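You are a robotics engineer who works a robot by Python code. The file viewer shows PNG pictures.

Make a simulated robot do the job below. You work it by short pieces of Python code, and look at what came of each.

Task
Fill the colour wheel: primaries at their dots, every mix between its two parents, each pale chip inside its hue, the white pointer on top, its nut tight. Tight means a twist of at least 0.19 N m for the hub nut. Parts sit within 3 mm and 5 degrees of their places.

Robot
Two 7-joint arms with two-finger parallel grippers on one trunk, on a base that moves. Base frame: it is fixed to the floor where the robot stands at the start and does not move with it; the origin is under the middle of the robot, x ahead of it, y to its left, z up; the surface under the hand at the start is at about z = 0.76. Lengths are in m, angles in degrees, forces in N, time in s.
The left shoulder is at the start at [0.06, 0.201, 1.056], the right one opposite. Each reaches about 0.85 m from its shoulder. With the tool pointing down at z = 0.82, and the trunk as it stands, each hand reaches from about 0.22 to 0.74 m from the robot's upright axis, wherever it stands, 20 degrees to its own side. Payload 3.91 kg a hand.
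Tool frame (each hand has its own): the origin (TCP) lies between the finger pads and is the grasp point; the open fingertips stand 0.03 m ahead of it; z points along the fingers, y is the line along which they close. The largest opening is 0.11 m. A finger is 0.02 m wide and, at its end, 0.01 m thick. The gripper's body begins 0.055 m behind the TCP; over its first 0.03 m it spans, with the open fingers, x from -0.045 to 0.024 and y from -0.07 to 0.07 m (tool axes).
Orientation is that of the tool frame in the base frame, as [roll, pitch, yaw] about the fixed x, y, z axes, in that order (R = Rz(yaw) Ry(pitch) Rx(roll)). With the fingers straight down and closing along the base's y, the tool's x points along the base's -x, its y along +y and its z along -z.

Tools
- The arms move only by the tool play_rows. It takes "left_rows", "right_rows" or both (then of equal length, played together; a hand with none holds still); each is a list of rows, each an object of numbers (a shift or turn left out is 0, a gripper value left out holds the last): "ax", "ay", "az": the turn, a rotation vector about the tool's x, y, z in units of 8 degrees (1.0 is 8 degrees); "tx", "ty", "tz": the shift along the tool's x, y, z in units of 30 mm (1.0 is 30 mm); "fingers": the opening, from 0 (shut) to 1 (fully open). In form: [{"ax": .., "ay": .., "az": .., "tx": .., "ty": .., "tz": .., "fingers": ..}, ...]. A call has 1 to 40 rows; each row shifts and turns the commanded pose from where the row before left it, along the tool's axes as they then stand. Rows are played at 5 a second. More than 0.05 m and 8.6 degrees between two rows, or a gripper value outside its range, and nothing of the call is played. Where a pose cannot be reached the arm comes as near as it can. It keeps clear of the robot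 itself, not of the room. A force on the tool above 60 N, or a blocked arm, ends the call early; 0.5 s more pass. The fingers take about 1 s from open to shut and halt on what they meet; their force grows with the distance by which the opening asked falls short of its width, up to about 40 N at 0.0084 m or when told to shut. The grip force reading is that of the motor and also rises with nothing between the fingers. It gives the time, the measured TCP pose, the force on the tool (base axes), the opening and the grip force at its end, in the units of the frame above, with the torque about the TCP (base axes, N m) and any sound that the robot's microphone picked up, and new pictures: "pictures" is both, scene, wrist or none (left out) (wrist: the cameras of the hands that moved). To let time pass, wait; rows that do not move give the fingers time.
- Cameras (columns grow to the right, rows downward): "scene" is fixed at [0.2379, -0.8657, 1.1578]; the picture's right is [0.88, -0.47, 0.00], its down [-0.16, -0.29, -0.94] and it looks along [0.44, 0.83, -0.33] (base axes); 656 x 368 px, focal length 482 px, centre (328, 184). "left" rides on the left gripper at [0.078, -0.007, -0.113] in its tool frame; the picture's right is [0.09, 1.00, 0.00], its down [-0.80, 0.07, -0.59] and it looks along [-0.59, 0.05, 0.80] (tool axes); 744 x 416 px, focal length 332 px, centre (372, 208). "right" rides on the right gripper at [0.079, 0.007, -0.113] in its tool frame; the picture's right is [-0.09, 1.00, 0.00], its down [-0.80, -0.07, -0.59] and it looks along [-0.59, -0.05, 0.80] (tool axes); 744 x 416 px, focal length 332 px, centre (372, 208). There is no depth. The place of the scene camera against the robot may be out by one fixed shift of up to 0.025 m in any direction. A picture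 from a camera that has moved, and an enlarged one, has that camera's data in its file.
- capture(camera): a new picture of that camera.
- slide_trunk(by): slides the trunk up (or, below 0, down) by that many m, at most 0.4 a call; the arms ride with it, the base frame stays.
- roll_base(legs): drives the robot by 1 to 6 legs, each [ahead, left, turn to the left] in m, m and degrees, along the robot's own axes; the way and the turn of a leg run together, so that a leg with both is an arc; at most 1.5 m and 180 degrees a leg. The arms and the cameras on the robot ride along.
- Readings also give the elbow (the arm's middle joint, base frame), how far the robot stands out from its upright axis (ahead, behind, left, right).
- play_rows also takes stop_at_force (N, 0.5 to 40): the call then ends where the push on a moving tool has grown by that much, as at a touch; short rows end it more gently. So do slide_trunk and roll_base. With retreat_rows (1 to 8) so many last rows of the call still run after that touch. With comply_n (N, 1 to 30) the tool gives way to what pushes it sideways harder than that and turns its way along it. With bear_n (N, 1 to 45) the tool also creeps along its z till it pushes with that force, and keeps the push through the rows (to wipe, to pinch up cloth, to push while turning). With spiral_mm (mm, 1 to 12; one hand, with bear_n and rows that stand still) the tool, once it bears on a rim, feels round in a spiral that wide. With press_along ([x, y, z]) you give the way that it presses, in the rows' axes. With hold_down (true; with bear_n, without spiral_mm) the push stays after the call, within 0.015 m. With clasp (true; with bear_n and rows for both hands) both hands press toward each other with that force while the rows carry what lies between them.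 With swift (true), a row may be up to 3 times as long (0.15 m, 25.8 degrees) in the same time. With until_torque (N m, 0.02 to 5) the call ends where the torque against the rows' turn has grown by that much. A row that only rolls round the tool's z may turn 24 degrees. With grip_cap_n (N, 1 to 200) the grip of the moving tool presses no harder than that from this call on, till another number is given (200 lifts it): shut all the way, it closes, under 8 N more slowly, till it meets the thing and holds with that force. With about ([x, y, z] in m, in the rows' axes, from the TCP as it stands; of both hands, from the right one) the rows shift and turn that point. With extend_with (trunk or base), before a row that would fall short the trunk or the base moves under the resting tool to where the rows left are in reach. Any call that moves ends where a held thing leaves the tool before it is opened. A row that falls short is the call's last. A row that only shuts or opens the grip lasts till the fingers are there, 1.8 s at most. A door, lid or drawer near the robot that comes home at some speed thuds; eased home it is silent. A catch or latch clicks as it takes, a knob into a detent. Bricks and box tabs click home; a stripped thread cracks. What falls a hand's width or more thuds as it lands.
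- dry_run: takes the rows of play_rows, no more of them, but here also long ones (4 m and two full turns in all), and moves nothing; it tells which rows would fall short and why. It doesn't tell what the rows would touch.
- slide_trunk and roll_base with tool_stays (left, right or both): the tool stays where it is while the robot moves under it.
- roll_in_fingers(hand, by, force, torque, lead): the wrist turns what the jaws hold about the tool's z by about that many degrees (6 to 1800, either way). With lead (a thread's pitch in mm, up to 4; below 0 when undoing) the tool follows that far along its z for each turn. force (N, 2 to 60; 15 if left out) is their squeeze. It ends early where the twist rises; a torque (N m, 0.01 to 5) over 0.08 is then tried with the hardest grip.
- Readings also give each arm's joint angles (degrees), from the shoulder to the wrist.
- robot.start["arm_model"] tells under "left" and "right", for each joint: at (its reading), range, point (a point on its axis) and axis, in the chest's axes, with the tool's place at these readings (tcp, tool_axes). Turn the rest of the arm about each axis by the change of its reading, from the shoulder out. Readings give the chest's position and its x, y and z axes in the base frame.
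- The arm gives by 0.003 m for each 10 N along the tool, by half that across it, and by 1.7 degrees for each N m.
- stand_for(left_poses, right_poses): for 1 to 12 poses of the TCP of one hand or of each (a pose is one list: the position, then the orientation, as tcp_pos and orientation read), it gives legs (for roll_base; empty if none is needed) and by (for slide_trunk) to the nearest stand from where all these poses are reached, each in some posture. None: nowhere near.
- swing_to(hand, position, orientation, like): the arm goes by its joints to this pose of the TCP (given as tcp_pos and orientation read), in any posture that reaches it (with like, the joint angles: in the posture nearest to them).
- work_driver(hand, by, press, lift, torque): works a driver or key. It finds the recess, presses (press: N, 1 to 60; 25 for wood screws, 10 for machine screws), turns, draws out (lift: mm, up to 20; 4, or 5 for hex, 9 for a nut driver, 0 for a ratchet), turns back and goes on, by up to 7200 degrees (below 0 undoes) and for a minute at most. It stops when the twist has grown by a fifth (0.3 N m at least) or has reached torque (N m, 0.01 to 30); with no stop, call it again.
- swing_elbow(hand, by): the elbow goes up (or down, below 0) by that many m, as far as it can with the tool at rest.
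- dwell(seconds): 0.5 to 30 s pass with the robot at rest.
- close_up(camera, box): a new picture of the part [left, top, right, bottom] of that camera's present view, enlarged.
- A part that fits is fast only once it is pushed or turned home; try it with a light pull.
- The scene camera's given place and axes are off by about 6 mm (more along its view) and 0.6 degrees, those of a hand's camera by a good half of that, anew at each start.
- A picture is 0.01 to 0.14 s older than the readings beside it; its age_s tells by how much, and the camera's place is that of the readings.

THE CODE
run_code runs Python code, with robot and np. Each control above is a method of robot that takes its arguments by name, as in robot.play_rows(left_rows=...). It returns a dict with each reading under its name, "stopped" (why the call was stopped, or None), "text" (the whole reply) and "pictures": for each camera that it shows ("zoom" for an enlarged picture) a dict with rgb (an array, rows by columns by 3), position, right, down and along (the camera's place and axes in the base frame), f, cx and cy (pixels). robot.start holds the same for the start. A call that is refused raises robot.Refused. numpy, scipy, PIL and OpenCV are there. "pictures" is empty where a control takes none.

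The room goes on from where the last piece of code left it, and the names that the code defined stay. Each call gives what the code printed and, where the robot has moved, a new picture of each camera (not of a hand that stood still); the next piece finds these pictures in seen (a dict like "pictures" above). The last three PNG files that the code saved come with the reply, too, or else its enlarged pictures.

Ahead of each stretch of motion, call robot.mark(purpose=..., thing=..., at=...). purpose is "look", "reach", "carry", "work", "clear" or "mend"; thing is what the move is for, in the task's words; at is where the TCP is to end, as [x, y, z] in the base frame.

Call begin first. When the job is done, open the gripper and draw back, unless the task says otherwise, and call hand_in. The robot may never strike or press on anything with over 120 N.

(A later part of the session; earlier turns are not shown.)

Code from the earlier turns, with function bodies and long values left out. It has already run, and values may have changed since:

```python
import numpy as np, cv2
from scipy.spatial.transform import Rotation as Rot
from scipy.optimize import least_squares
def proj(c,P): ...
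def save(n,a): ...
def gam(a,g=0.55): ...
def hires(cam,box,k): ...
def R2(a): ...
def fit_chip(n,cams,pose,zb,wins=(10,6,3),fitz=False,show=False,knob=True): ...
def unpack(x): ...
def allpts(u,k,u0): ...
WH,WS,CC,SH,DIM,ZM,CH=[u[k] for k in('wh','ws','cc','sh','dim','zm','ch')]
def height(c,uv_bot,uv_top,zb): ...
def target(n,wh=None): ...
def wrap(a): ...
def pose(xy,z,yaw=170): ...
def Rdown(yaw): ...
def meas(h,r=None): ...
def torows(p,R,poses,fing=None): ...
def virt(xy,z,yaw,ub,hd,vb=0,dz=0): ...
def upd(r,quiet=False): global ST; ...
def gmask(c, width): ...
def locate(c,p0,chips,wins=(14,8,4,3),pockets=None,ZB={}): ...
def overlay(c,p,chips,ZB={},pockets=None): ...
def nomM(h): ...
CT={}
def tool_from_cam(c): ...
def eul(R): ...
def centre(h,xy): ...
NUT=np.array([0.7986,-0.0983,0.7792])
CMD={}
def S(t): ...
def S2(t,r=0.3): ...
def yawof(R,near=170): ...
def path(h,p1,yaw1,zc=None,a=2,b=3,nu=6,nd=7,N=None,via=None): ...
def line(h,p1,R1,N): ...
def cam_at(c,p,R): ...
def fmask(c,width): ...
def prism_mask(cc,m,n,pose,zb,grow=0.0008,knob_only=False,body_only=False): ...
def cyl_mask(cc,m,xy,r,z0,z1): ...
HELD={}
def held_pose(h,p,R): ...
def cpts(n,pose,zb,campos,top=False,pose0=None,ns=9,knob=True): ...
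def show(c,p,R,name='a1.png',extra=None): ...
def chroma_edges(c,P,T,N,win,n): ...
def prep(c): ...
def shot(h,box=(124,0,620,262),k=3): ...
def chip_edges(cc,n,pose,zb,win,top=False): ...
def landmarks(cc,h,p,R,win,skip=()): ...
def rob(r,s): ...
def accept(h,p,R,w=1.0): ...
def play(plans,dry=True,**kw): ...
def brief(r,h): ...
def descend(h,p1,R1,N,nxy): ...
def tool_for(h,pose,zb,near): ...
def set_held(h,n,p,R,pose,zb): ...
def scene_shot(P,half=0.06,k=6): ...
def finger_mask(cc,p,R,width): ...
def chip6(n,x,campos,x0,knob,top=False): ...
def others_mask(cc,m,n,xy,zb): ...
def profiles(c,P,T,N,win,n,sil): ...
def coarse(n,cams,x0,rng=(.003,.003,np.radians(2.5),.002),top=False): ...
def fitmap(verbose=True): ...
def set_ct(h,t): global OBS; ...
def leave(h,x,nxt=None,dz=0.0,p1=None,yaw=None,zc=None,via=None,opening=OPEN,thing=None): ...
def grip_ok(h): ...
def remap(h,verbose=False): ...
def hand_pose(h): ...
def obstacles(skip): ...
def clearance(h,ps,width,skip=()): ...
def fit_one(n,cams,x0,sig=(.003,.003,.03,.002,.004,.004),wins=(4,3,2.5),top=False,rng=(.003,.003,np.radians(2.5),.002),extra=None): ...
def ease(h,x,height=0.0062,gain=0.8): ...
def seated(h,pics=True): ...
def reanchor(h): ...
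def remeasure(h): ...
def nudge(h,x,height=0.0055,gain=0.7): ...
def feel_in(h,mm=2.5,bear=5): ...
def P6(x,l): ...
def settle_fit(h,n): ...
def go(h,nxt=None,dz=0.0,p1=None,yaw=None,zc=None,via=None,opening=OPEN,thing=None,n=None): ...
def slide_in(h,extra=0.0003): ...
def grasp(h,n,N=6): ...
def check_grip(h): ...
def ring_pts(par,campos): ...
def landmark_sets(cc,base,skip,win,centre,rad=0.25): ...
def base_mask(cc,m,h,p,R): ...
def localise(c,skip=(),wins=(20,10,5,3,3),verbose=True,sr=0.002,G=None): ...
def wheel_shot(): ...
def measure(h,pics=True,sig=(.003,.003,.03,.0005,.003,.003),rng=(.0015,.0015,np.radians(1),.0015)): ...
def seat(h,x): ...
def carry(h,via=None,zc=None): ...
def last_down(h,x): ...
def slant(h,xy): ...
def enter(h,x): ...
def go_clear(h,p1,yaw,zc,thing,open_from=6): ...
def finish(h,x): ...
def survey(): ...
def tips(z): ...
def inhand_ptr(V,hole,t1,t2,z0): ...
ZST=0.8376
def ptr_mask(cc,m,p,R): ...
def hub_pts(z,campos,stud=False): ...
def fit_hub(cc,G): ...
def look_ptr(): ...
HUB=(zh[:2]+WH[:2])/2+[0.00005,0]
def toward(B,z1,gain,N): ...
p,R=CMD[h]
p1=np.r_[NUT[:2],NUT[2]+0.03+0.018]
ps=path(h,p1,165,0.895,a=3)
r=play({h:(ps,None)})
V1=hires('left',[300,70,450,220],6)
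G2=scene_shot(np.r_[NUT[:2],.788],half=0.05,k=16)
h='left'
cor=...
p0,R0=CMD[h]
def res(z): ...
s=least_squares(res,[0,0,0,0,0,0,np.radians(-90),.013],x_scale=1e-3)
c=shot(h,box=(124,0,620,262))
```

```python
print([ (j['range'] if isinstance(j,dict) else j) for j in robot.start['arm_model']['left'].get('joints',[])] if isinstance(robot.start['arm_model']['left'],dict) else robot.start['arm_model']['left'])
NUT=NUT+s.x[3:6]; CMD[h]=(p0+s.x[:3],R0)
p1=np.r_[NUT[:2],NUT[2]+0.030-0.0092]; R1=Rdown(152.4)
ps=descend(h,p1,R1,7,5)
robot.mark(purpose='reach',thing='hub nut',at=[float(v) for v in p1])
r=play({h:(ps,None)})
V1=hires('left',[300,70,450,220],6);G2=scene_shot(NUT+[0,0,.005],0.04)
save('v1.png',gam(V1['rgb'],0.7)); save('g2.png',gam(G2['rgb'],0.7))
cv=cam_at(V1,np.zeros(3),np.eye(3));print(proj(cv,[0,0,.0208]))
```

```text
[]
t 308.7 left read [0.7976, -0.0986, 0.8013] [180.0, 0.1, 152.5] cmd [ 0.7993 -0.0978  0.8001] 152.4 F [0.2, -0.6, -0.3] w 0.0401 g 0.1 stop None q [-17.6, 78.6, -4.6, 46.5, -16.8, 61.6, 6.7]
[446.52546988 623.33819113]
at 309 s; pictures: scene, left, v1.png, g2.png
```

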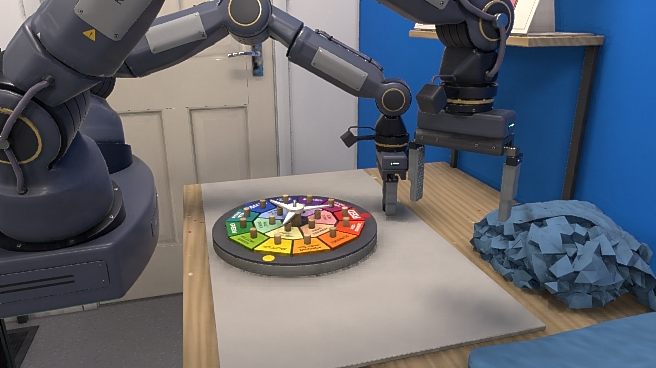

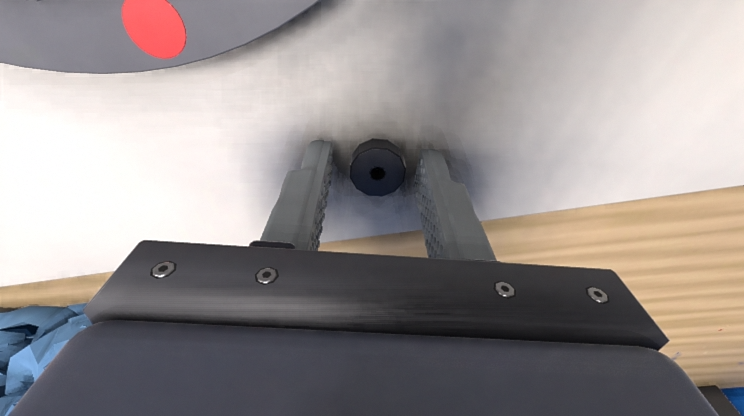

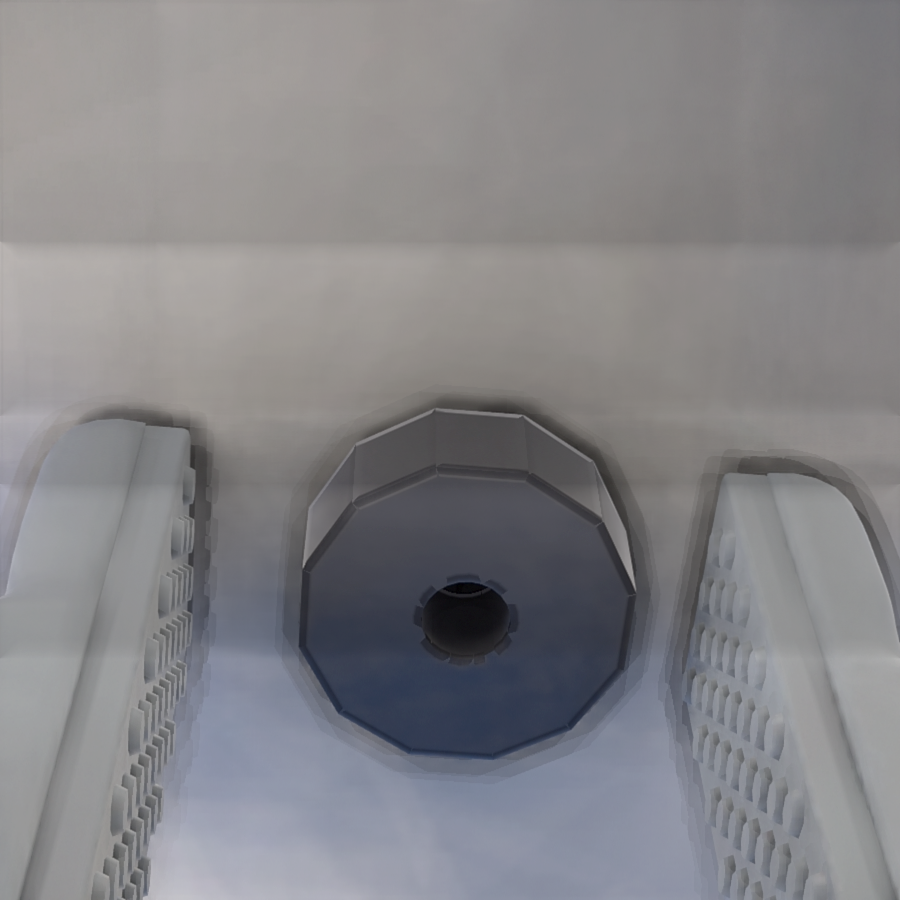

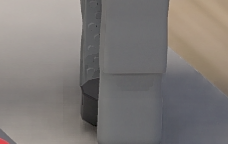

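```python
def nut_in_tool(V,cor,hole,a0,z0=0.0208,sz=0.002,rad=0.01308):
    cv=cam_at(V,np.zeros(3),np.eye(3));cor=np.array(cor,float)
    def res(z):
        a=z[3]+np.radians(30)*np.arange(12);Rt=Rot.from_rotvec([z[4],z[5],0]).as_matrix()
        P=z[:3]+np.c_[rad*np.cos(a),rad*np.sin(a),0*a]@Rt.T;ok=np.isfinite(cor[:,0])
        return np.r_[(proj(cv,P)-cor)[ok].ravel()/1.5,(proj(cv,z[:3])-hole)/1.5,(z[2]-z0)/sz,z[4:]/.01]
    s=least_squares(res,[0,0,z0,np.radians(a0),0,0],x_scale=1e-3);print('nut top in tool',(s.x[:3]*1e3).round(2),'deg',np.degrees(s.x[3:]).round(2),'rms',s.fun.std().round(2));return s.x
zn=nut_in_tool(V1,[(302,646),(306,571),(354,503),(437,466),(527,472),(601,524),(634,595),(626,671),(571,727),(493,756),(410,750),(341,711)],(465,619),-105)
print(robot.start['arm_model']['left'])
```

```text
nut top in tool [ 0.74  1.49 20.33] deg [-105.22   -0.41    0.11] rms 0.88
{'at': [-25.77, 21.85, -4.6, 97.3, -18.09, 69.36, 29.0], 'range': [[-129.0, 129.0], [-84.0, 118.0], [-147.0, 147.0], [2.0, 152.0], [-164.0, 164.0], [-115.0, 115.0], [-172.0, 172.0]], 'point': [[0.0586, 0.1465, -0.1509], [0.0584, 0.2017, 0.0003], [0.0922, 0.2186, 0.0943], [0.1712, 0.258, 0.3139], [0.253, 0.2126, 0.2789], [0.4267, 0.1161, 0.2047], [0.4269, 0.116, 0.1347]], 'axis': [[-0.0014, 0.3432, 0.9393], [0.4352, 0.8459, -0.3084], [-0.3338, -0.1665, -0.9278], [0.3667, 0.8838, -0.2905], [-0.819, 0.4548, 0.3499], [0.4856, 0.8742, 0.0003], [-0.0026, 0.001, 1.0]], 'slides': [False, False, False, False, False, False, False], 'tcp': [0.4273, 0.1159, -0.0003], 'tool_axes': [[-1.0, 0.0008, -0.0026], [0.0008, 1.0, -0.001], [0.0026, -0.001, -1.0]]}
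at 309 s; pictures: none, as the robot has not moved
```

```python
p,R=CMD[h];p1=p+R@np.array([0.0006,0.0010,0])
r=play({h:([(p1,R),(p1,R)],[0.31,0])},grip_cap_n=25)
V1=hires('left',[300,90,450,220],6)
save('v1.png',gam(V1['rgb'],0.7))
cv=cam_at(V1,np.zeros(3),np.eye(3));print(proj(cv,[0,0,.0203]))
```

```text
t 310.2 left read [0.7973, -0.0978, 0.801] [179.9, -0.1, 152.5] cmd [ 0.7992 -0.0966  0.8001] 152.4 F [0.8, -0.1, 1.1] w 0.024 g 21.9 stop None q [-17.6, 78.6, -4.7, 46.3, -16.8, 62.0, 6.6]
[446.5701212  506.62680776]
at 310 s; pictures: scene, left, v1.png
```

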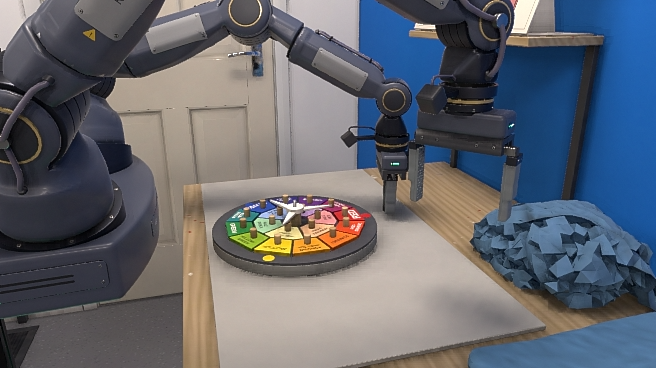

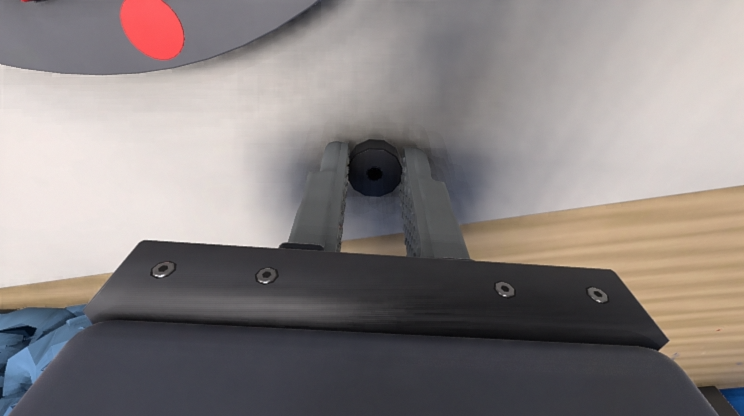

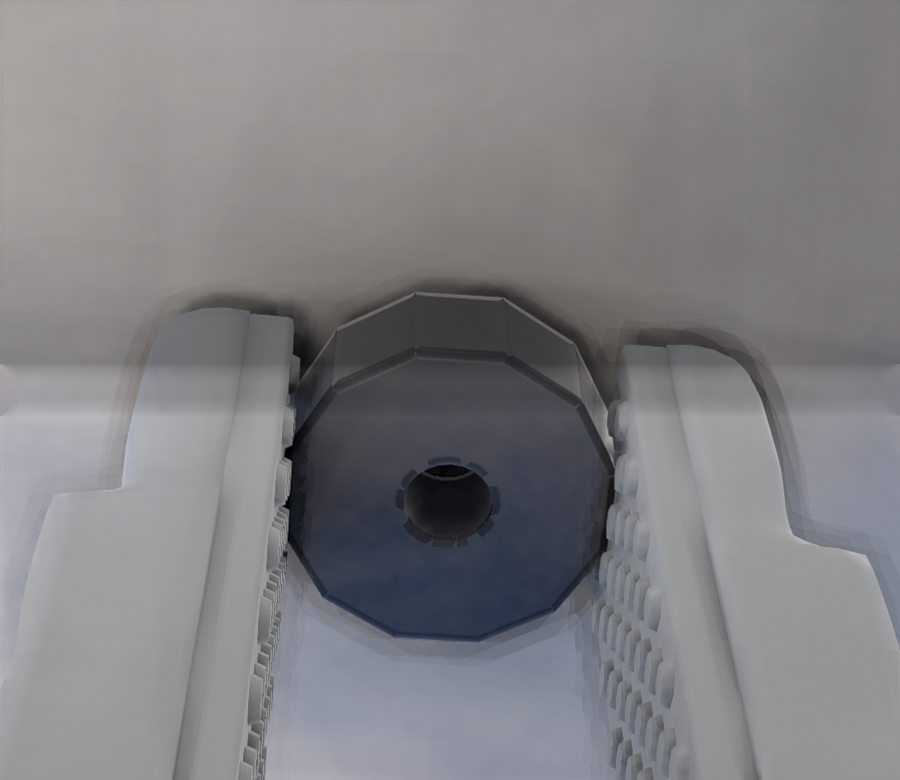

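```python
nan=np.nan
zn=nut_in_tool(V1,[(nan,nan),(nan,nan),(333,388),(415,349),(505,353),(582,402),(nan,nan),(nan,nan),(553,610),(477,639),(394,635),(323,597)],(448,502),-105,z0=0.0203,sz=0.0004)
NH=0.0139
ON=zn[:3]+[0,0,NH]
def ptr_world_mask(cc,m):
    cyl_mask(cc,m,HUB,0.0175,0.8160,0.8265)
    for b in np.radians([-12.3,107.7,-132.3]):
        V=np.array([[.01,-.010],[.01,.010],[.074,.004],[.074,-.004]])@R2(b).T+HUB
        P=np.vstack([np.c_[V,np.full(4,z_)] for z_ in(.8155,.822)])
        cv2.fillConvexPoly(m,cv2.convexHull(proj(cc,P).astype(np.int32)),1)
def look_nut(held=True):
    c=shot(h);cv=cam_at(c,np.zeros(3),np.eye(3))
    cyl_mask(cv,c['gm'],zn[:2],0.0145,zn[2]-.001,zn[2]+.012)
    ptr_world_mask(cam_at(c,*CMD[h]),c['gm'])
    p,R=localise(c);CMD[h]=(p,R);B=p+R@ON
    print(' hole - stud',((B[:2]-HUB[:2])*1e3).round(2),'over tip',round((B[2]-ZST)*1e3,2),'tilt',eul(R).round(2));return c,p,R,B
print(HELD)
R1=Rdown(243);p1=np.r_[HUB,ZST+0.0055]-R1@ON
ps=path(h,p1,243,0.897,a=2,b=2)
print(len(ps))
for q,Q in ps: print(q.round(4),round(yawof(Q,200),1),'dist',round(np.linalg.norm(q[:2]-HUB),3),'nut bottom',round(q[2]-ON[2],4))
rows=torows(*CMD[h],ps);print(robot.dry_run(left_rows=rows)['text'])
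```

```text
nut top in tool [ 0.55  0.03 20.1 ] deg [-105.84    0.27   -0.45] rms 0.66
{}
21
[ 0.7992 -0.0966  0.8073] 152.4 dist 0.221 nut bottom 0.7733
[ 0.7992 -0.0966  0.8252] 152.4 dist 0.221 nut bottom 0.7912
[ 0.7986 -0.0966  0.8485] 152.7 dist 0.22 nut bottom 0.8145
[ 0.7946 -0.0969  0.8719] 154.3 dist 0.216 nut bottom 0.8379
[ 0.7857 -0.0975  0.8898] 158.0 dist 0.207 nut bottom 0.8558
[ 0.7715 -0.0985  0.897 ] 163.8 dist 0.193 nut bottom 0.863
[ 0.7539 -0.0997  0.897 ] 171.1 dist 0.176 nut bottom 0.863
[ 0.7354 -0.1009  0.897 ] 178.7 dist 0.157 nut bottom 0.863
[ 0.7168 -0.1022  0.897 ] 186.3 dist 0.139 nut bottom 0.863
[ 0.6983 -0.1035  0.897 ] 193.9 dist 0.12 nut bottom 0.863
[ 0.6798 -0.1047  0.897 ] 201.5 dist 0.101 nut bottom 0.863
[ 0.6613 -0.106   0.897 ] 209.1 dist 0.083 nut bottom 0.863
[ 0.6428 -0.1072  0.897 ] 216.7 dist 0.064 nut bottom 0.863
[ 0.6243 -0.1085  0.897 ] 224.3 dist 0.046 nut bottom 0.863
[ 0.6066 -0.1097  0.8959] 231.6 dist 0.028 nut bottom 0.8619
[ 0.5925 -0.1106  0.8931] 237.4 dist 0.014 nut bottom 0.8591
[ 0.5835 -0.1113  0.8892] 241.1 dist 0.005 nut bottom 0.8552
[ 0.5796 -0.1115  0.8849] 242.7 dist 0.001 nut bottom 0.8509
[ 0.579  -0.1116  0.881 ] 243.0 dist 0.001 nut bottom 0.847
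[ 0.579  -0.1116  0.8782] 243.0 dist 0.001 nut bottom 0.8442
[ 0.579  -0.1116  0.8771] 243.0 dist 0.001 nut bottom 0.8431
every row is in reach
at 310 s; pictures: scene
```

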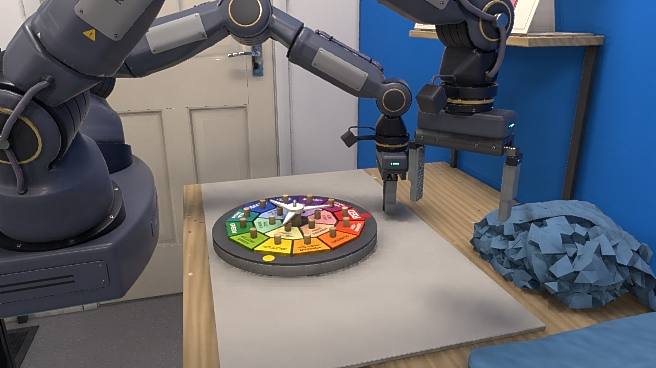

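```python
robot.mark(purpose='carry',thing='hub nut',at=[float(v) for v in p1])
r=play({h:(ps,None)})
c,p,R,B=look_nut()
G2=scene_shot(np.r_[HUB,0.84],0.035);save('g2.png',gam(G2['rgb'],.7))
V1=hires('left',[300,90,450,220],6);save('v1.png',gam(V1['rgb'],0.7))
print('pred stud tip',proj(G2,np.r_[HUB,ZST]),'nut bottom',proj(G2,B),'nut top',proj(G2,p+R@zn[:3]))
```

```text
t 314.7 left read [0.5793, -0.1134, 0.8764] [179.8, 0.2, -117.1] cmd [ 0.579  -0.1116  0.8771] 243.0 F [0.4, 0.2, 0.5] w 0.024 g 21.5 stop None q [-50.4, 54.3, -23.9, 98.1, 3.7, 41.9, 102.7]
 seen-cmd mm [ 0.53 -2.04 -1.57] deg [ 0.23  0.13 -0.01] med 0.21 inl 392 / 414 fixed 55  seen-read [ 0.2 -0.2 -0.9]
 hole - stud [ 0.45 -1.9 ] over tip 3.92 tilt [ 1.7978e+02  1.5000e-01 -1.1701e+02]
pred stud tip [118.58611419  79.57360602] nut bottom [122.16427974  69.22880289] nut top [121.07380866  26.29076157]
at 315 s; pictures: scene, left, g2.png, v1.png
```

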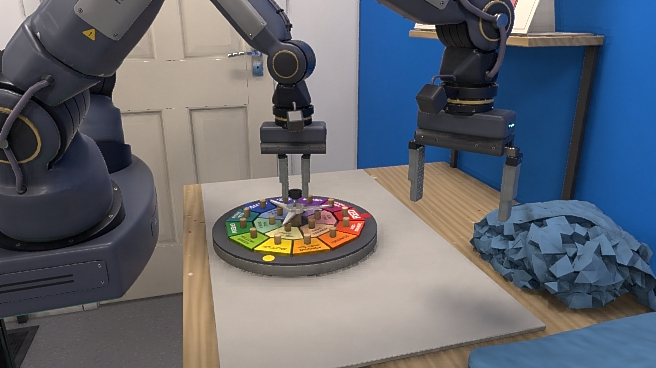

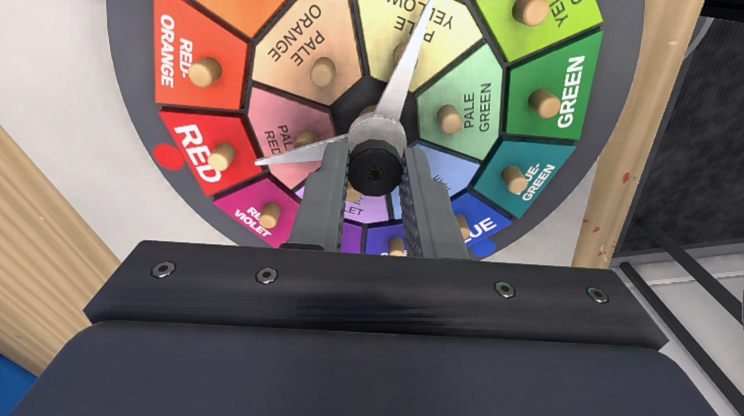

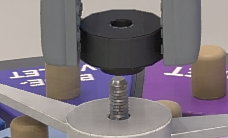

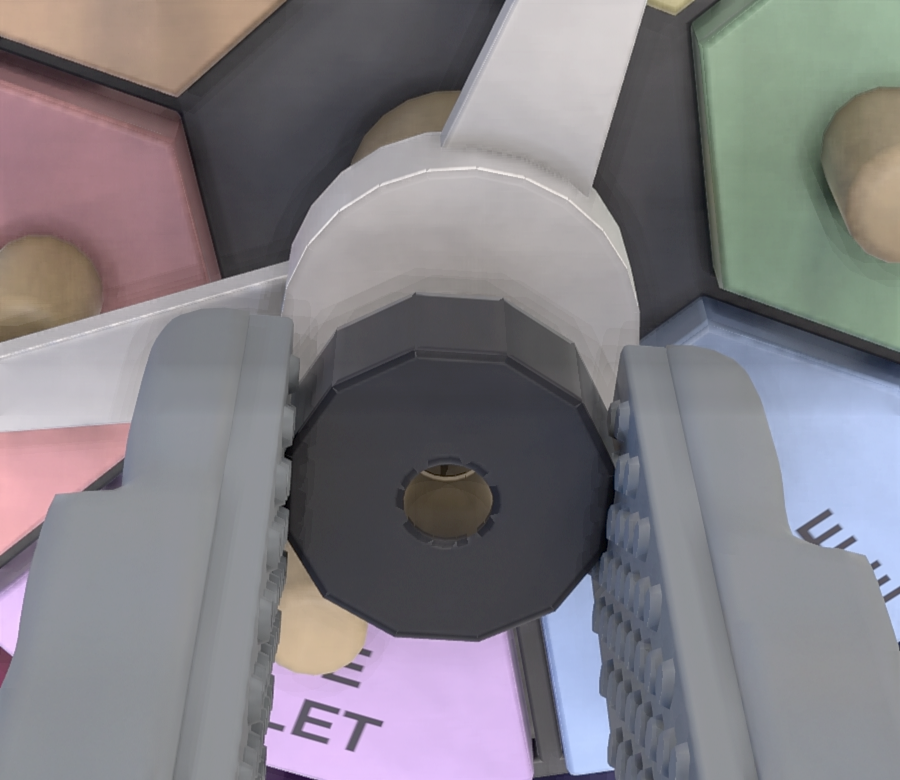

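```python
def side(k=20,half=0.024,zc=0.840,name='g2.png'):
    G=scene_shot(np.r_[HUB,zc],half,k);im=gam(G['rgb'],.7).copy();p,R=CMD[h]
    save(name,cv2.resize(im,None,fx=2,fy=2,interpolation=cv2.INTER_CUBIC))
    print('x2 pred: tip',(2*proj(G,np.r_[HUB,ZST])).round(1),'nut bottom',(2*proj(G,p+R@ON)).round(1),'nut top',(2*proj(G,p+R@zn[:3])).round(1),'px/mm',round(2*G['f']/np.linalg.norm(G['position']-np.r_[HUB,zc])/1e3,2))
    return G
G2=side(16,0.036)
```

```text
x2 pred: tip [632.5 456.4] nut bottom [651.5 401.2] nut top [645.7 172.2] px/mm 17.46
at 315 s; pictures: g2.png
```

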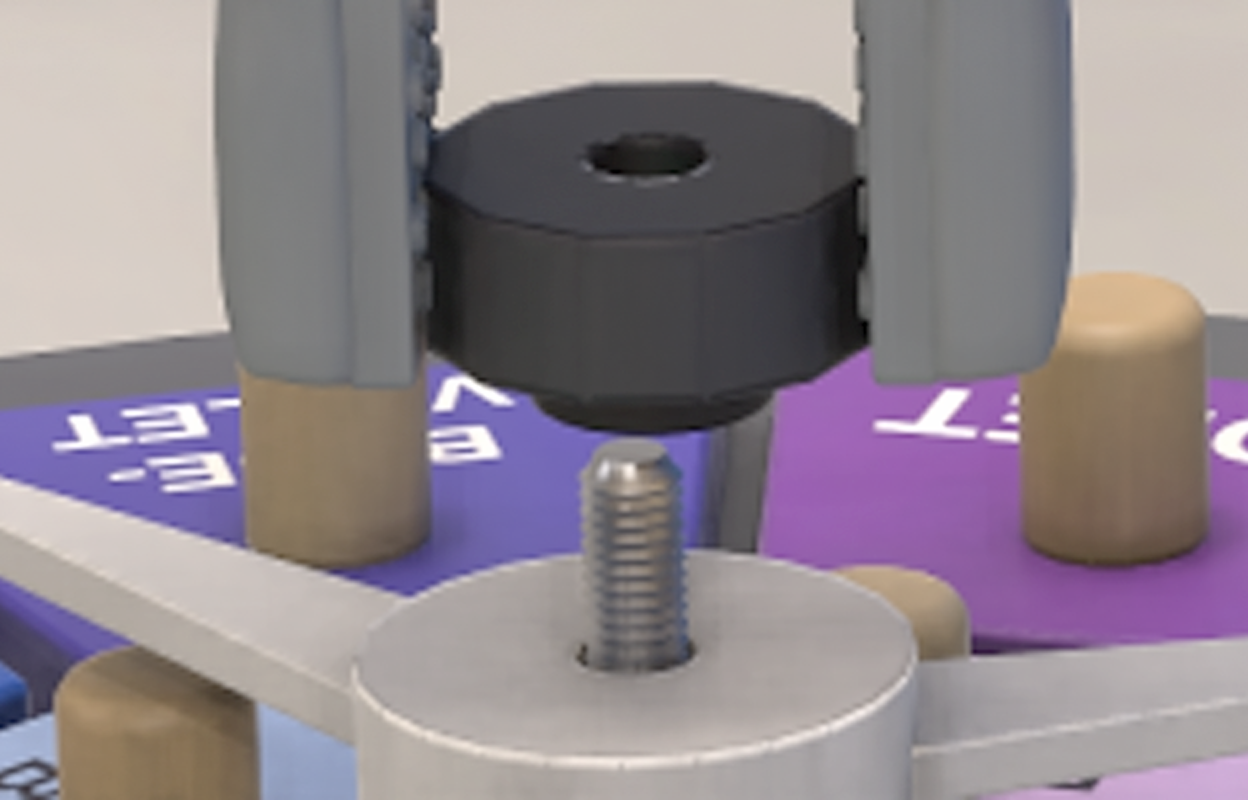

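```python
ps=toward(B,ZST+0.0010,0.9,3)
r=play({h:(ps,None)})
c,p,R,B=look_nut()
G2=side(16,0.036)
```

```text
t 315.6 left read [0.5796, -0.112, 0.8756] [179.8, 0.2, -117.1] cmd [ 0.5791 -0.1119  0.8726] 243.0 F [0.4, 0.3, -0.5] w 0.024 g 21.9 stop None q [-50.2, 54.5, -23.8, 98.3, 3.8, 41.4, 102.6]
 seen-cmd mm [ 0.47 -0.42  0.01] deg [ 0.06 -0.04 -0.01] med 0.2 inl 399 / 415 fixed 53  seen-read [-0.1 -0.3 -3. ]
 hole - stud [ 0.53 -0.57] over tip 1.01 tilt [ 179.79    0.22 -117.02]
x2 pred: tip [632.5 456.4] nut bottom [644.6 441.4] nut top [638.8 213.3] px/mm 17.46
at 316 s; pictures: scene, g2.png
```

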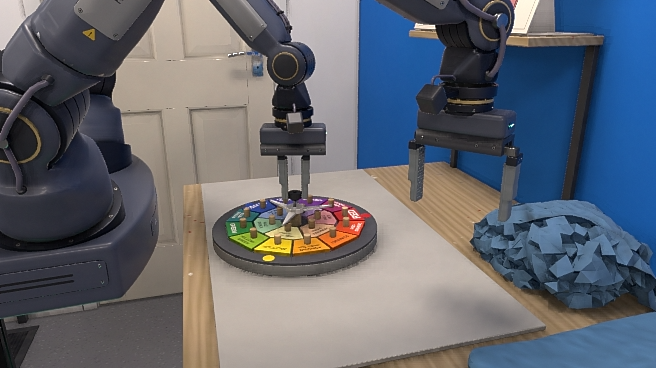

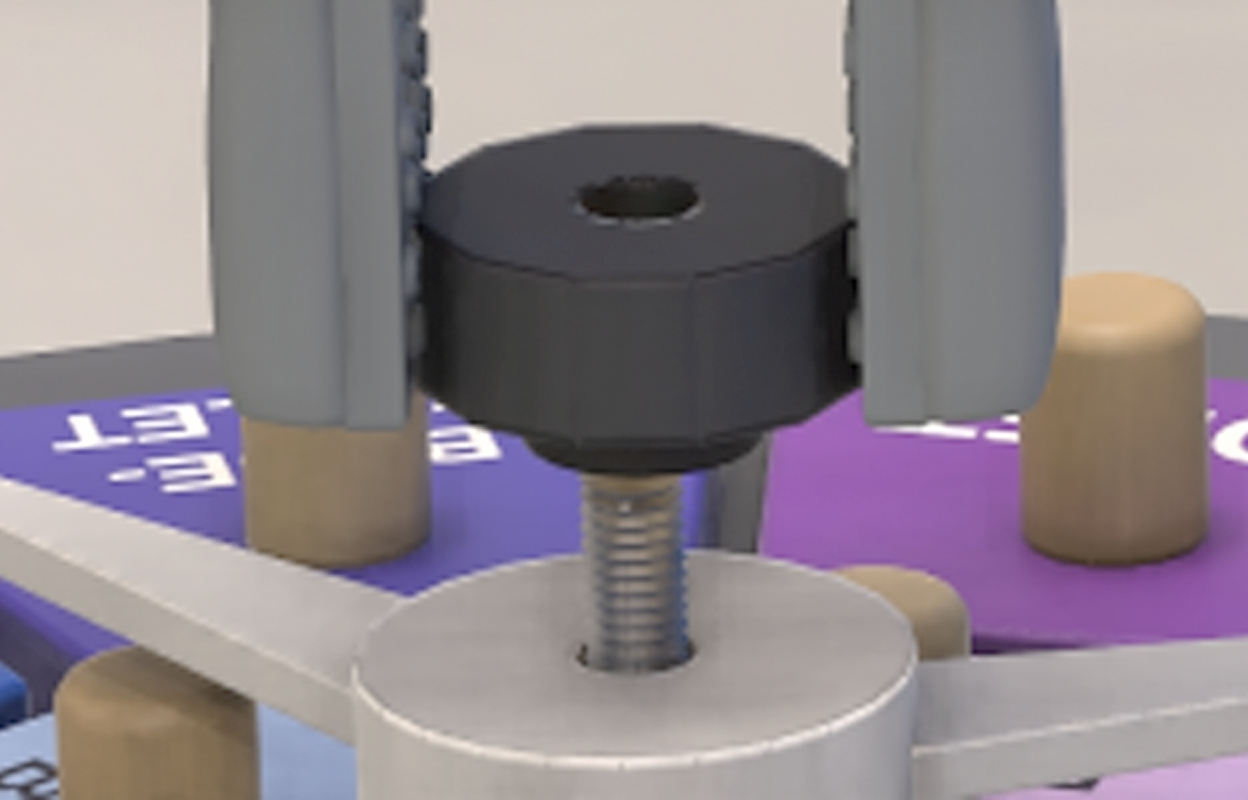

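```python
ps=toward(B,ZST-0.006,1.0,12)
r=play({h:(ps,None)},stop_at_force=4)
print(r.get('left_torque'),[k for k in r.keys()])
c,p,R,B=look_nut()
G2=side(16,0.036)
V1=hires('left',[300,90,450,220],6);save('v1.png',gam(V1['rgb'],0.7))
```

```text
t 318.4 left read [0.5783, -0.1098, 0.8676] [179.9, 0.3, -117.1] cmd [ 0.579  -0.1117  0.8656] 243.0 F [3.0, -0.1, 0.8] w 0.024 g 22.1 stop None q [-50.1, 55.1, -23.7, 99.0, 3.9, 39.9, 102.5]
None ['stopped', 'text', 'clock', 'left_tcp_pos', 'left_orientation', 'left_contact_force', 'left_moment', 'left_gripper_width', 'left_grip_force', 'left_joint angles', 'left_elbow', 'right_tcp_pos', 'right_orientation', 'right_contact_force', 'right_moment', 'right_gripper_width', 'right_grip_force', 'right_joint angles', 'right_elbow', "left joints allow a turn about the tool's z of", 'trunk travel left (down, up)', 'robot x, y, heading', 'stands out', 'chest position', 'chest axes', 'pictures']
 seen-cmd mm [-0.79  0.47 -0.22] deg [-0.04 -0.2   0.02] med 0.2 inl 390 / 409 fixed 42  seen-read [-0.1 -1.5 -2.2]
 hole - stud [-0.67  0.45] over tip -6.22 tilt [ 179.98    0.27 -117.  ]
x2 pred: tip [632.5 456.4] nut bottom [621.6 557.3] nut top [614.7 330.5] px/mm 17.46
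at 318 s; pictures: scene, left, g2.png, v1.png
```

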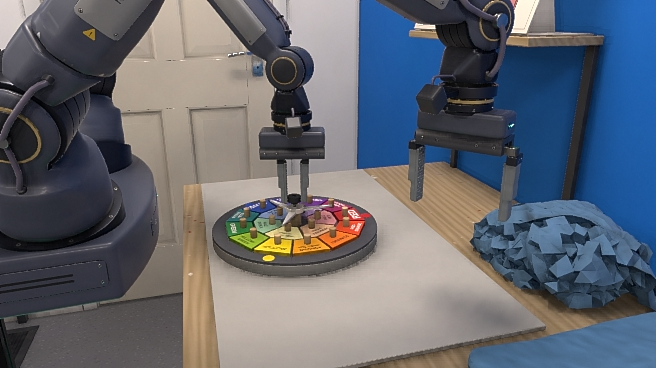

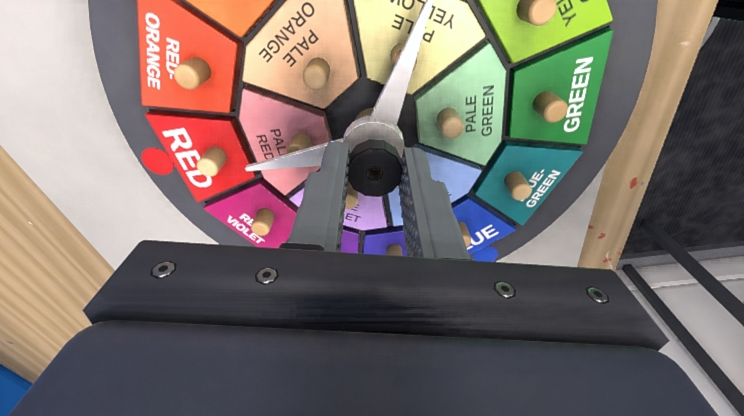

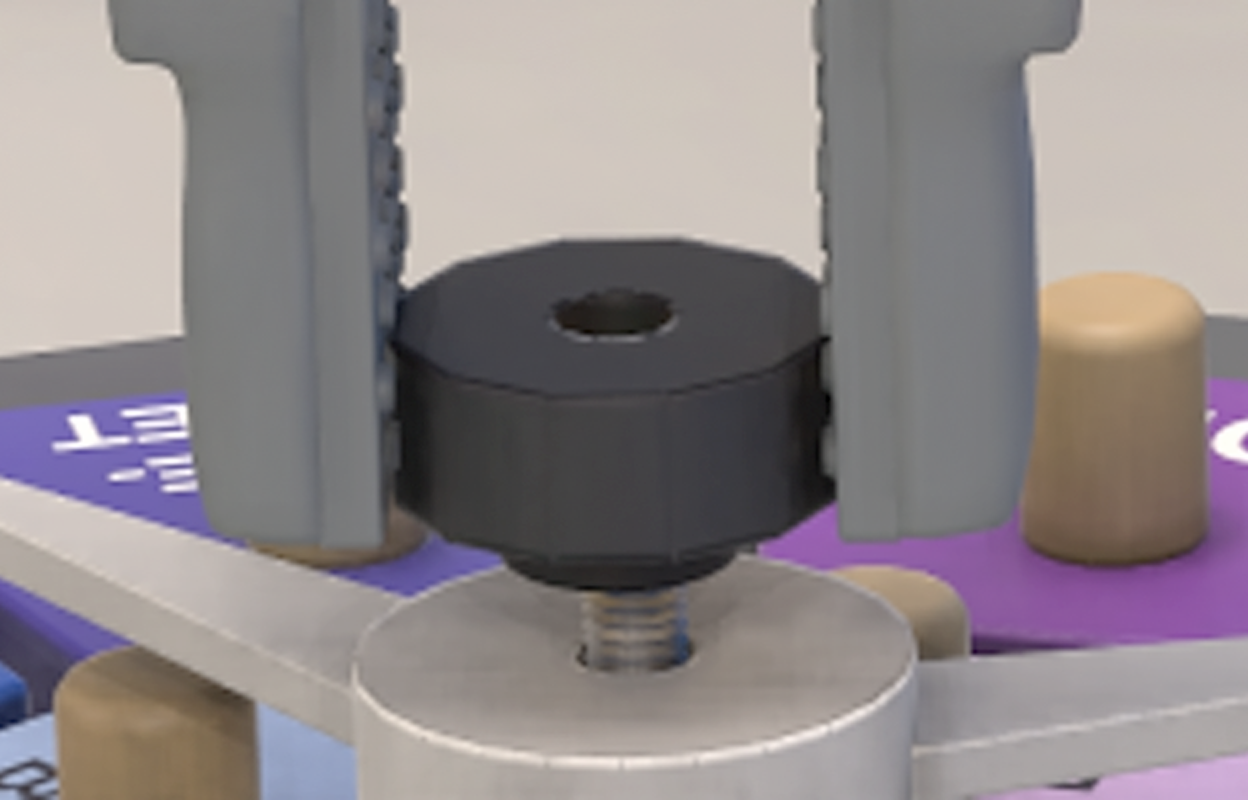

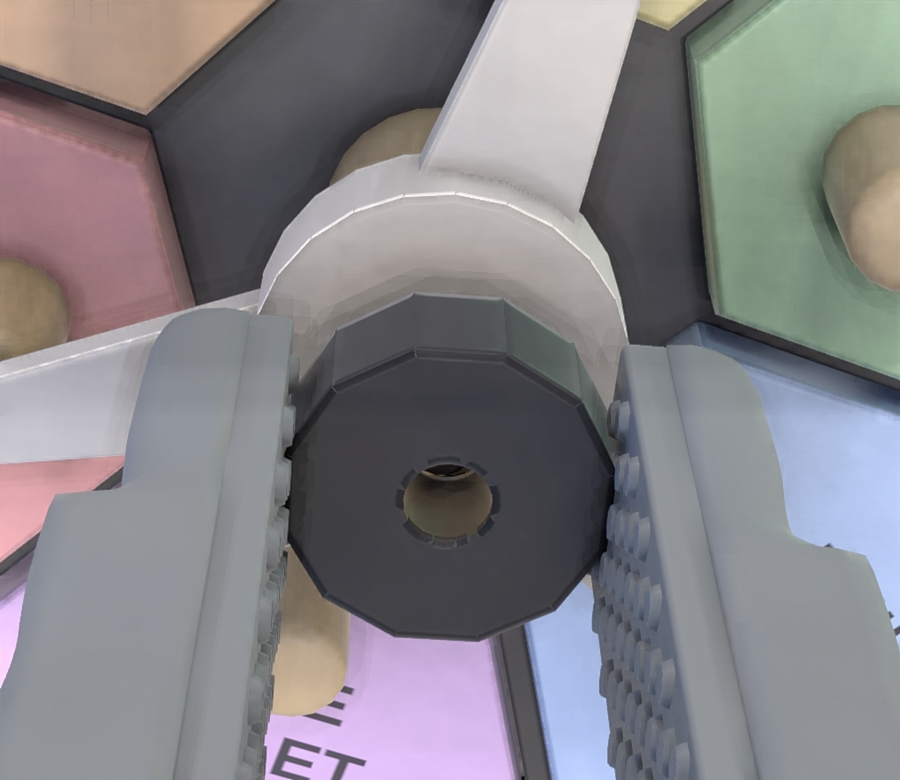

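```python
print(r['text'])
ps=toward(B,ZST-0.0115,0.7,9)
r=play({h:(ps,None)},stop_at_force=4)
print(r['left_moment'])
c,p,R,B=look_nut()
G2=side(16,0.036)
```

```text
clock: 318.4
left_tcp_pos: [0.5783, -0.1098, 0.8676]
left_orientation: [179.9, 0.3, -117.1]
left_contact_force: [3.0, -0.1, 0.8]
left_moment: [0.0, -0.08, -0.01]
left_gripper_width: 0.024
left_grip_force: 22.1
left_joint angles: [-50.1, 55.1, -23.7, 99.0, 3.9, 39.9, 102.5]
left_elbow: [0.4228, 0.0151, 1.3143]
right_tcp_pos: [0.6784, -0.4186, 0.9417]
right_orientation: [-179.8, 0.1, -154.8]
right_contact_force: [0.3, 0.3, 0.0]
right_moment: [0.01, 0.0, -0.04]
right_gripper_width: 0.11
right_grip_force: 0.1
right_joint angles: [12.3, 40.6, 5.4, 74.3, -26.2, 64.2, -31.1]
right_elbow: [0.3959, -0.3873, 1.2821]
left joints allow a turn about the tool's z of: [320.0, -110.0]
trunk travel left (down, up): [-0.502, 0.088]
robot x, y, heading: [0.1768, -0.0135, -9.0]
stands out: [0.611, 0.287, 0.298, 0.401]
chest position: [0.1766, -0.0161, 1.0584]
chest axes: [[0.988, -0.1542, -0.0024], [0.1542, 0.988, 0.0011], [0.0022, -0.0015, 1.0]]
t 319.6 left read [0.5774, -0.1107, 0.8657] [179.8, 0.2, -117.1] cmd [ 0.5773 -0.1122  0.8635] 243.0 F [-0.1, -0.8, 0.3] w 0.0237 g 21.6 stop stopped in row 4 (left hand): the force on the tool changed by as much as was asked; the commanded pose now lies on the row's line, as far along as the tool got q [-49.8, 55.5, -23.6, 98.8, 3.9, 39.8, 102.3]
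   >> stopped in row 4 (left hand): the force on the tool changed by as much as was asked; the commanded pose now lies on the row's line, as far along as the tool got
[-0.02, -0.01, -0.02]
 seen-cmd mm [ 1.6   0.73 -0.11] deg [ 0.07 -0.03 -0.11] med 0.2 inl 385 / 404 fixed 42  seen-read [ 1.5 -0.7 -2.3]
 hole - stud [-0.03  0.29] over tip -8.23 tilt [ 179.88    0.25 -117.11]
x2 pred: tip [632.5 456.4] nut bottom [633.9 588.8] nut top [627.6 362.4] px/mm 17.46
at 320 s; pictures: scene, g2.png
```

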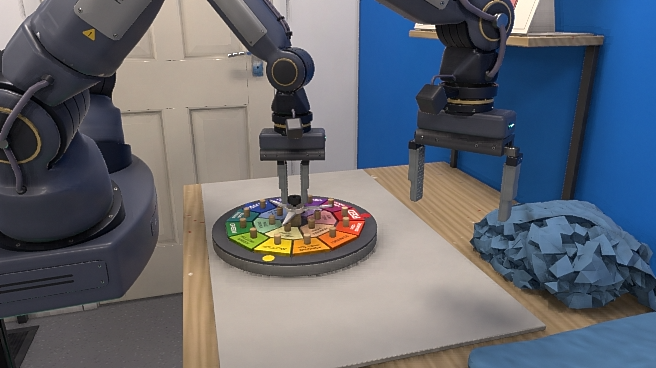

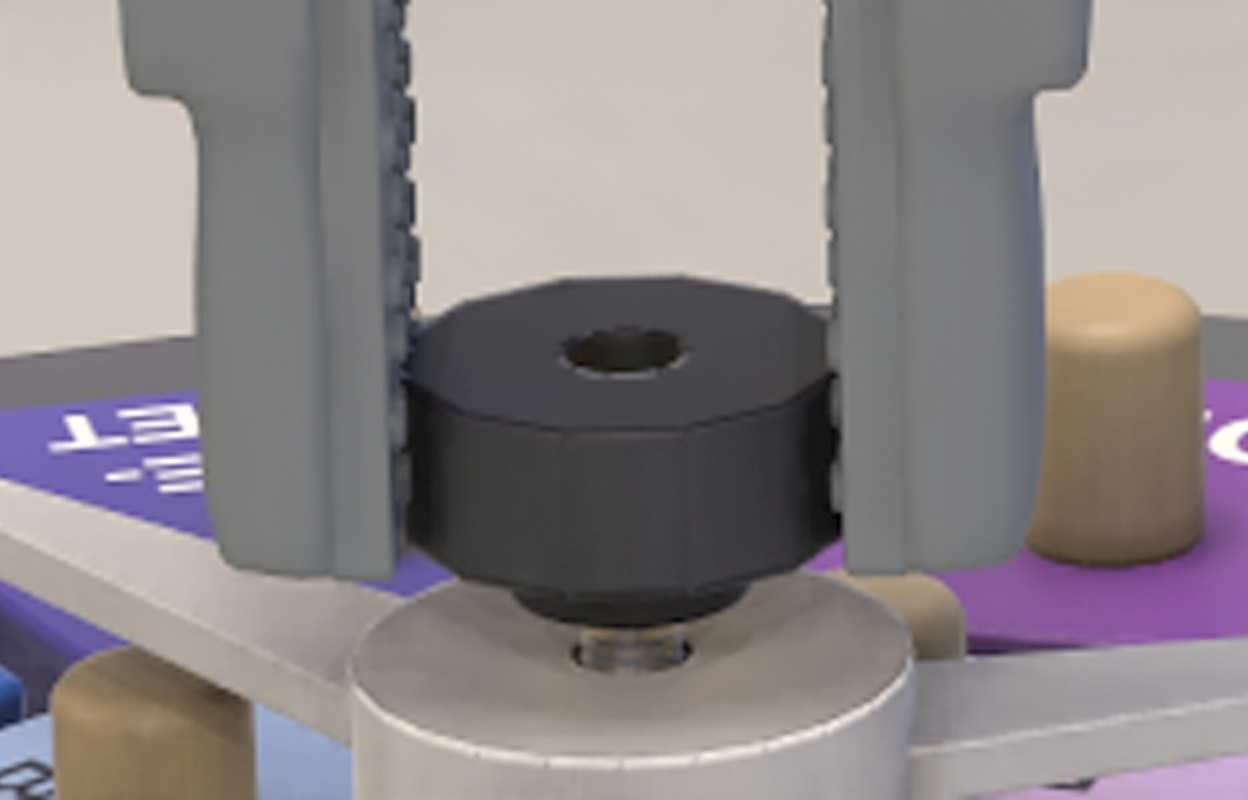

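```python
Gref=G2
robot.mark(purpose='work',thing='hub nut',at=[float(v) for v in CMD[h][0]-[0,0,0.0043]])
m0=meas(h)
r=upd(robot.roll_in_fingers(hand='left',by=360,force=15,lead=1))
m1=meas(h);CMD[h]=(CMD[h][0]+m1[0]-m0[0],m1[1]@m0[1].T@CMD[h][1])
G2=side(16,0.036)
```

```text
clock: 337.9
left_tcp_pos: [0.5793, -0.1105, 0.8652]
left_orientation: [-180.0, -0.2, 62.7]
left_contact_force: [0.7, -1.5, 0.8]
left_mean force: [-0.56, -0.49, -0.6]
left_moment: [0.03, 0.0, -0.01]
left_gripper_width: 0.0376
left_grip_force: 0.1
left_joint angles: [-21.6, 53.8, 14.9, 98.8, -40.9, 47.9, -43.6]
left_elbow: [0.51, 0.115, 1.2785]
right_tcp_pos: [0.6783, -0.4186, 0.9418]
right_orientation: [-179.8, 0.1, -154.8]
right_contact_force: [0.4, -0.2, -0.4]
right_mean force: [-0.14, -0.02, -0.05]
right_moment: [0.0, 0.0, -0.02]
right_gripper_width: 0.11
right_grip_force: 0.1
right_joint angles: [12.3, 40.6, 5.4, 74.3, -26.2, 64.2, -31.1]
right_elbow: [0.3964, -0.3828, 1.282]
trunk travel left (down, up): [-0.503, 0.087]
robot x, y, heading: [0.1768, -0.0135, -9.0]
stands out: [0.611, 0.287, 0.292, 0.401]
chest position: [0.1765, -0.0158, 1.0584]
chest axes: [[0.988, -0.1543, -0.0024], [0.1543, 0.988, 0.0009], [0.0022, -0.0012, 1.0]]
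fingers rolled: 360.0
strokes: 3
x2 pred: tip [632.5 456.4] nut bottom [665.1 583.2] nut top [658.8 357.2] px/mm 17.46
at 338 s; pictures: scene, left, g2.png
```

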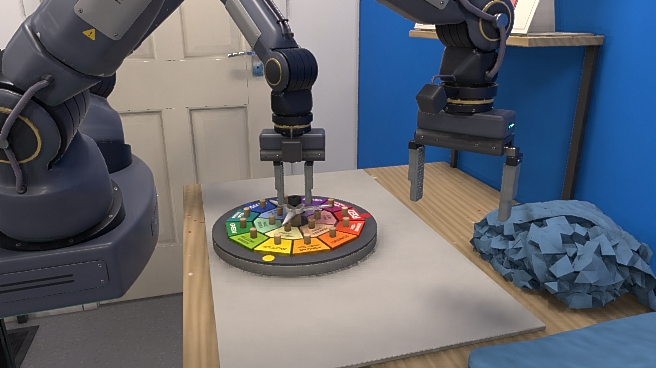

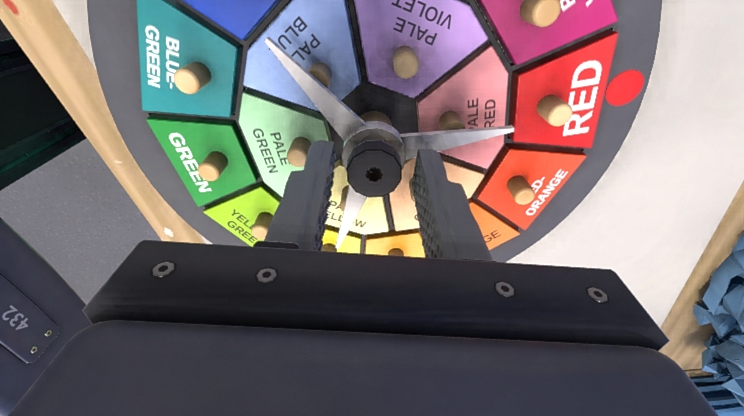

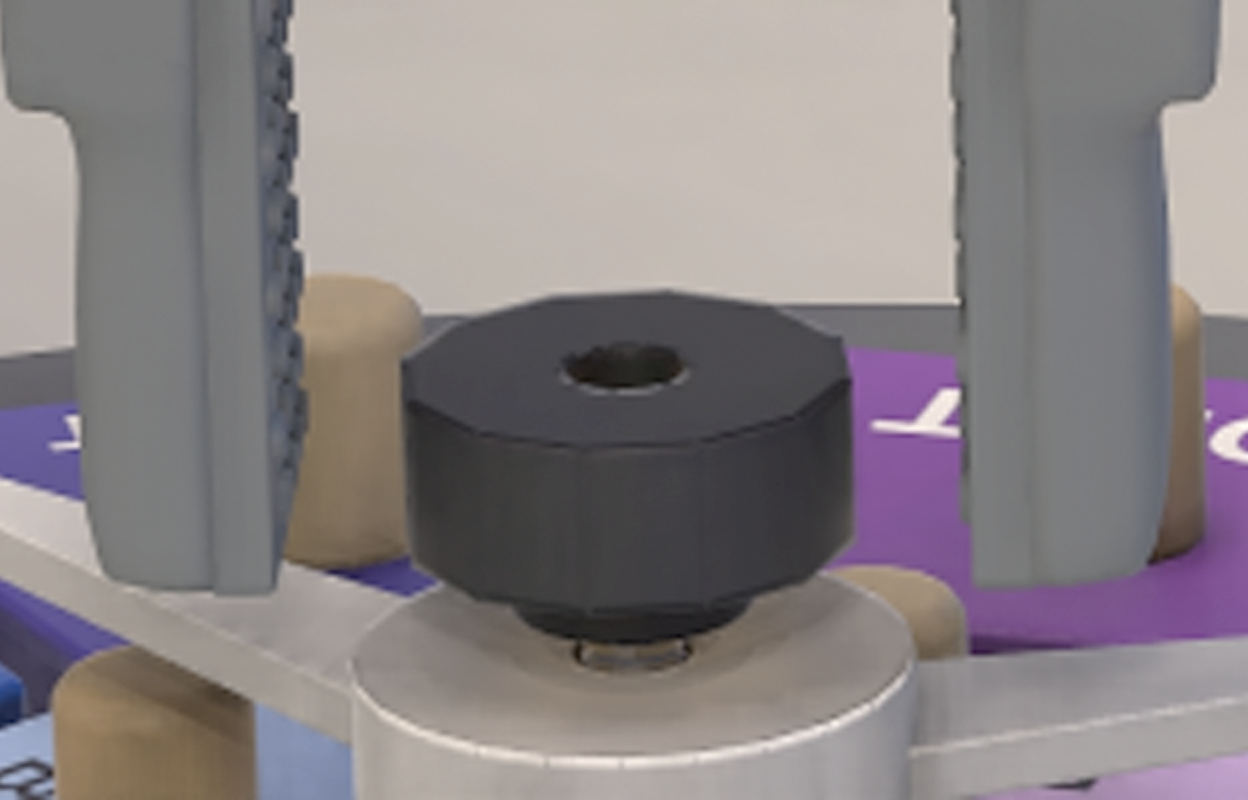

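```python
m0=meas(h)
r=upd(robot.roll_in_fingers(hand='left',by=1440,force=15,lead=1))
m1=meas(h);CMD[h]=(CMD[h][0]+m1[0]-m0[0],m1[1]@m0[1].T@CMD[h][1])
G2=side(16,0.036)
```

```text
clock: 399.9
left_tcp_pos: [0.579, -0.1112, 0.8637]
left_orientation: [-179.7, -0.1, -57.5]
left_contact_force: [0.0, -0.2, -0.8]
left_mean force: [-0.55, -0.55, -0.45]
left_moment: [0.03, 0.01, 0.0]
left_gripper_width: 0.0376
left_grip_force: 0.0
left_joint angles: [-8.6, 58.7, 33.4, 99.0, -58.1, 57.3, -152.8]
left_elbow: [0.5501, 0.1518, 1.2371]
right_tcp_pos: [0.6784, -0.4185, 0.9418]
right_orientation: [-179.8, 0.1, -154.8]
right_contact_force: [0.0, -1.0, 1.1]
right_mean force: [-0.07, 0.1, -0.16]
right_moment: [0.01, 0.01, -0.01]
right_gripper_width: 0.11
right_grip_force: 0.0
right_joint angles: [12.3, 40.6, 5.4, 74.4, -26.2, 64.2, -31.1]
right_elbow: [0.3957, -0.388, 1.2822]
trunk travel left (down, up): [-0.503, 0.087]
robot x, y, heading: [0.1768, -0.0135, -9.0]
stands out: [0.611, 0.287, 0.289, 0.4]
chest position: [0.1766, -0.0158, 1.0584]
chest axes: [[0.988, -0.1543, -0.0024], [0.1543, 0.988, 0.0008], [0.0023, -0.0011, 1.0]]
fingers rolled: 1020.0
strokes: 7
x2 pred: tip [632.5 456.4] nut bottom [676.3 617.1] nut top [668.7 391.3] px/mm 17.46
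at 400 s; pictures: scene, left, g2.png
```

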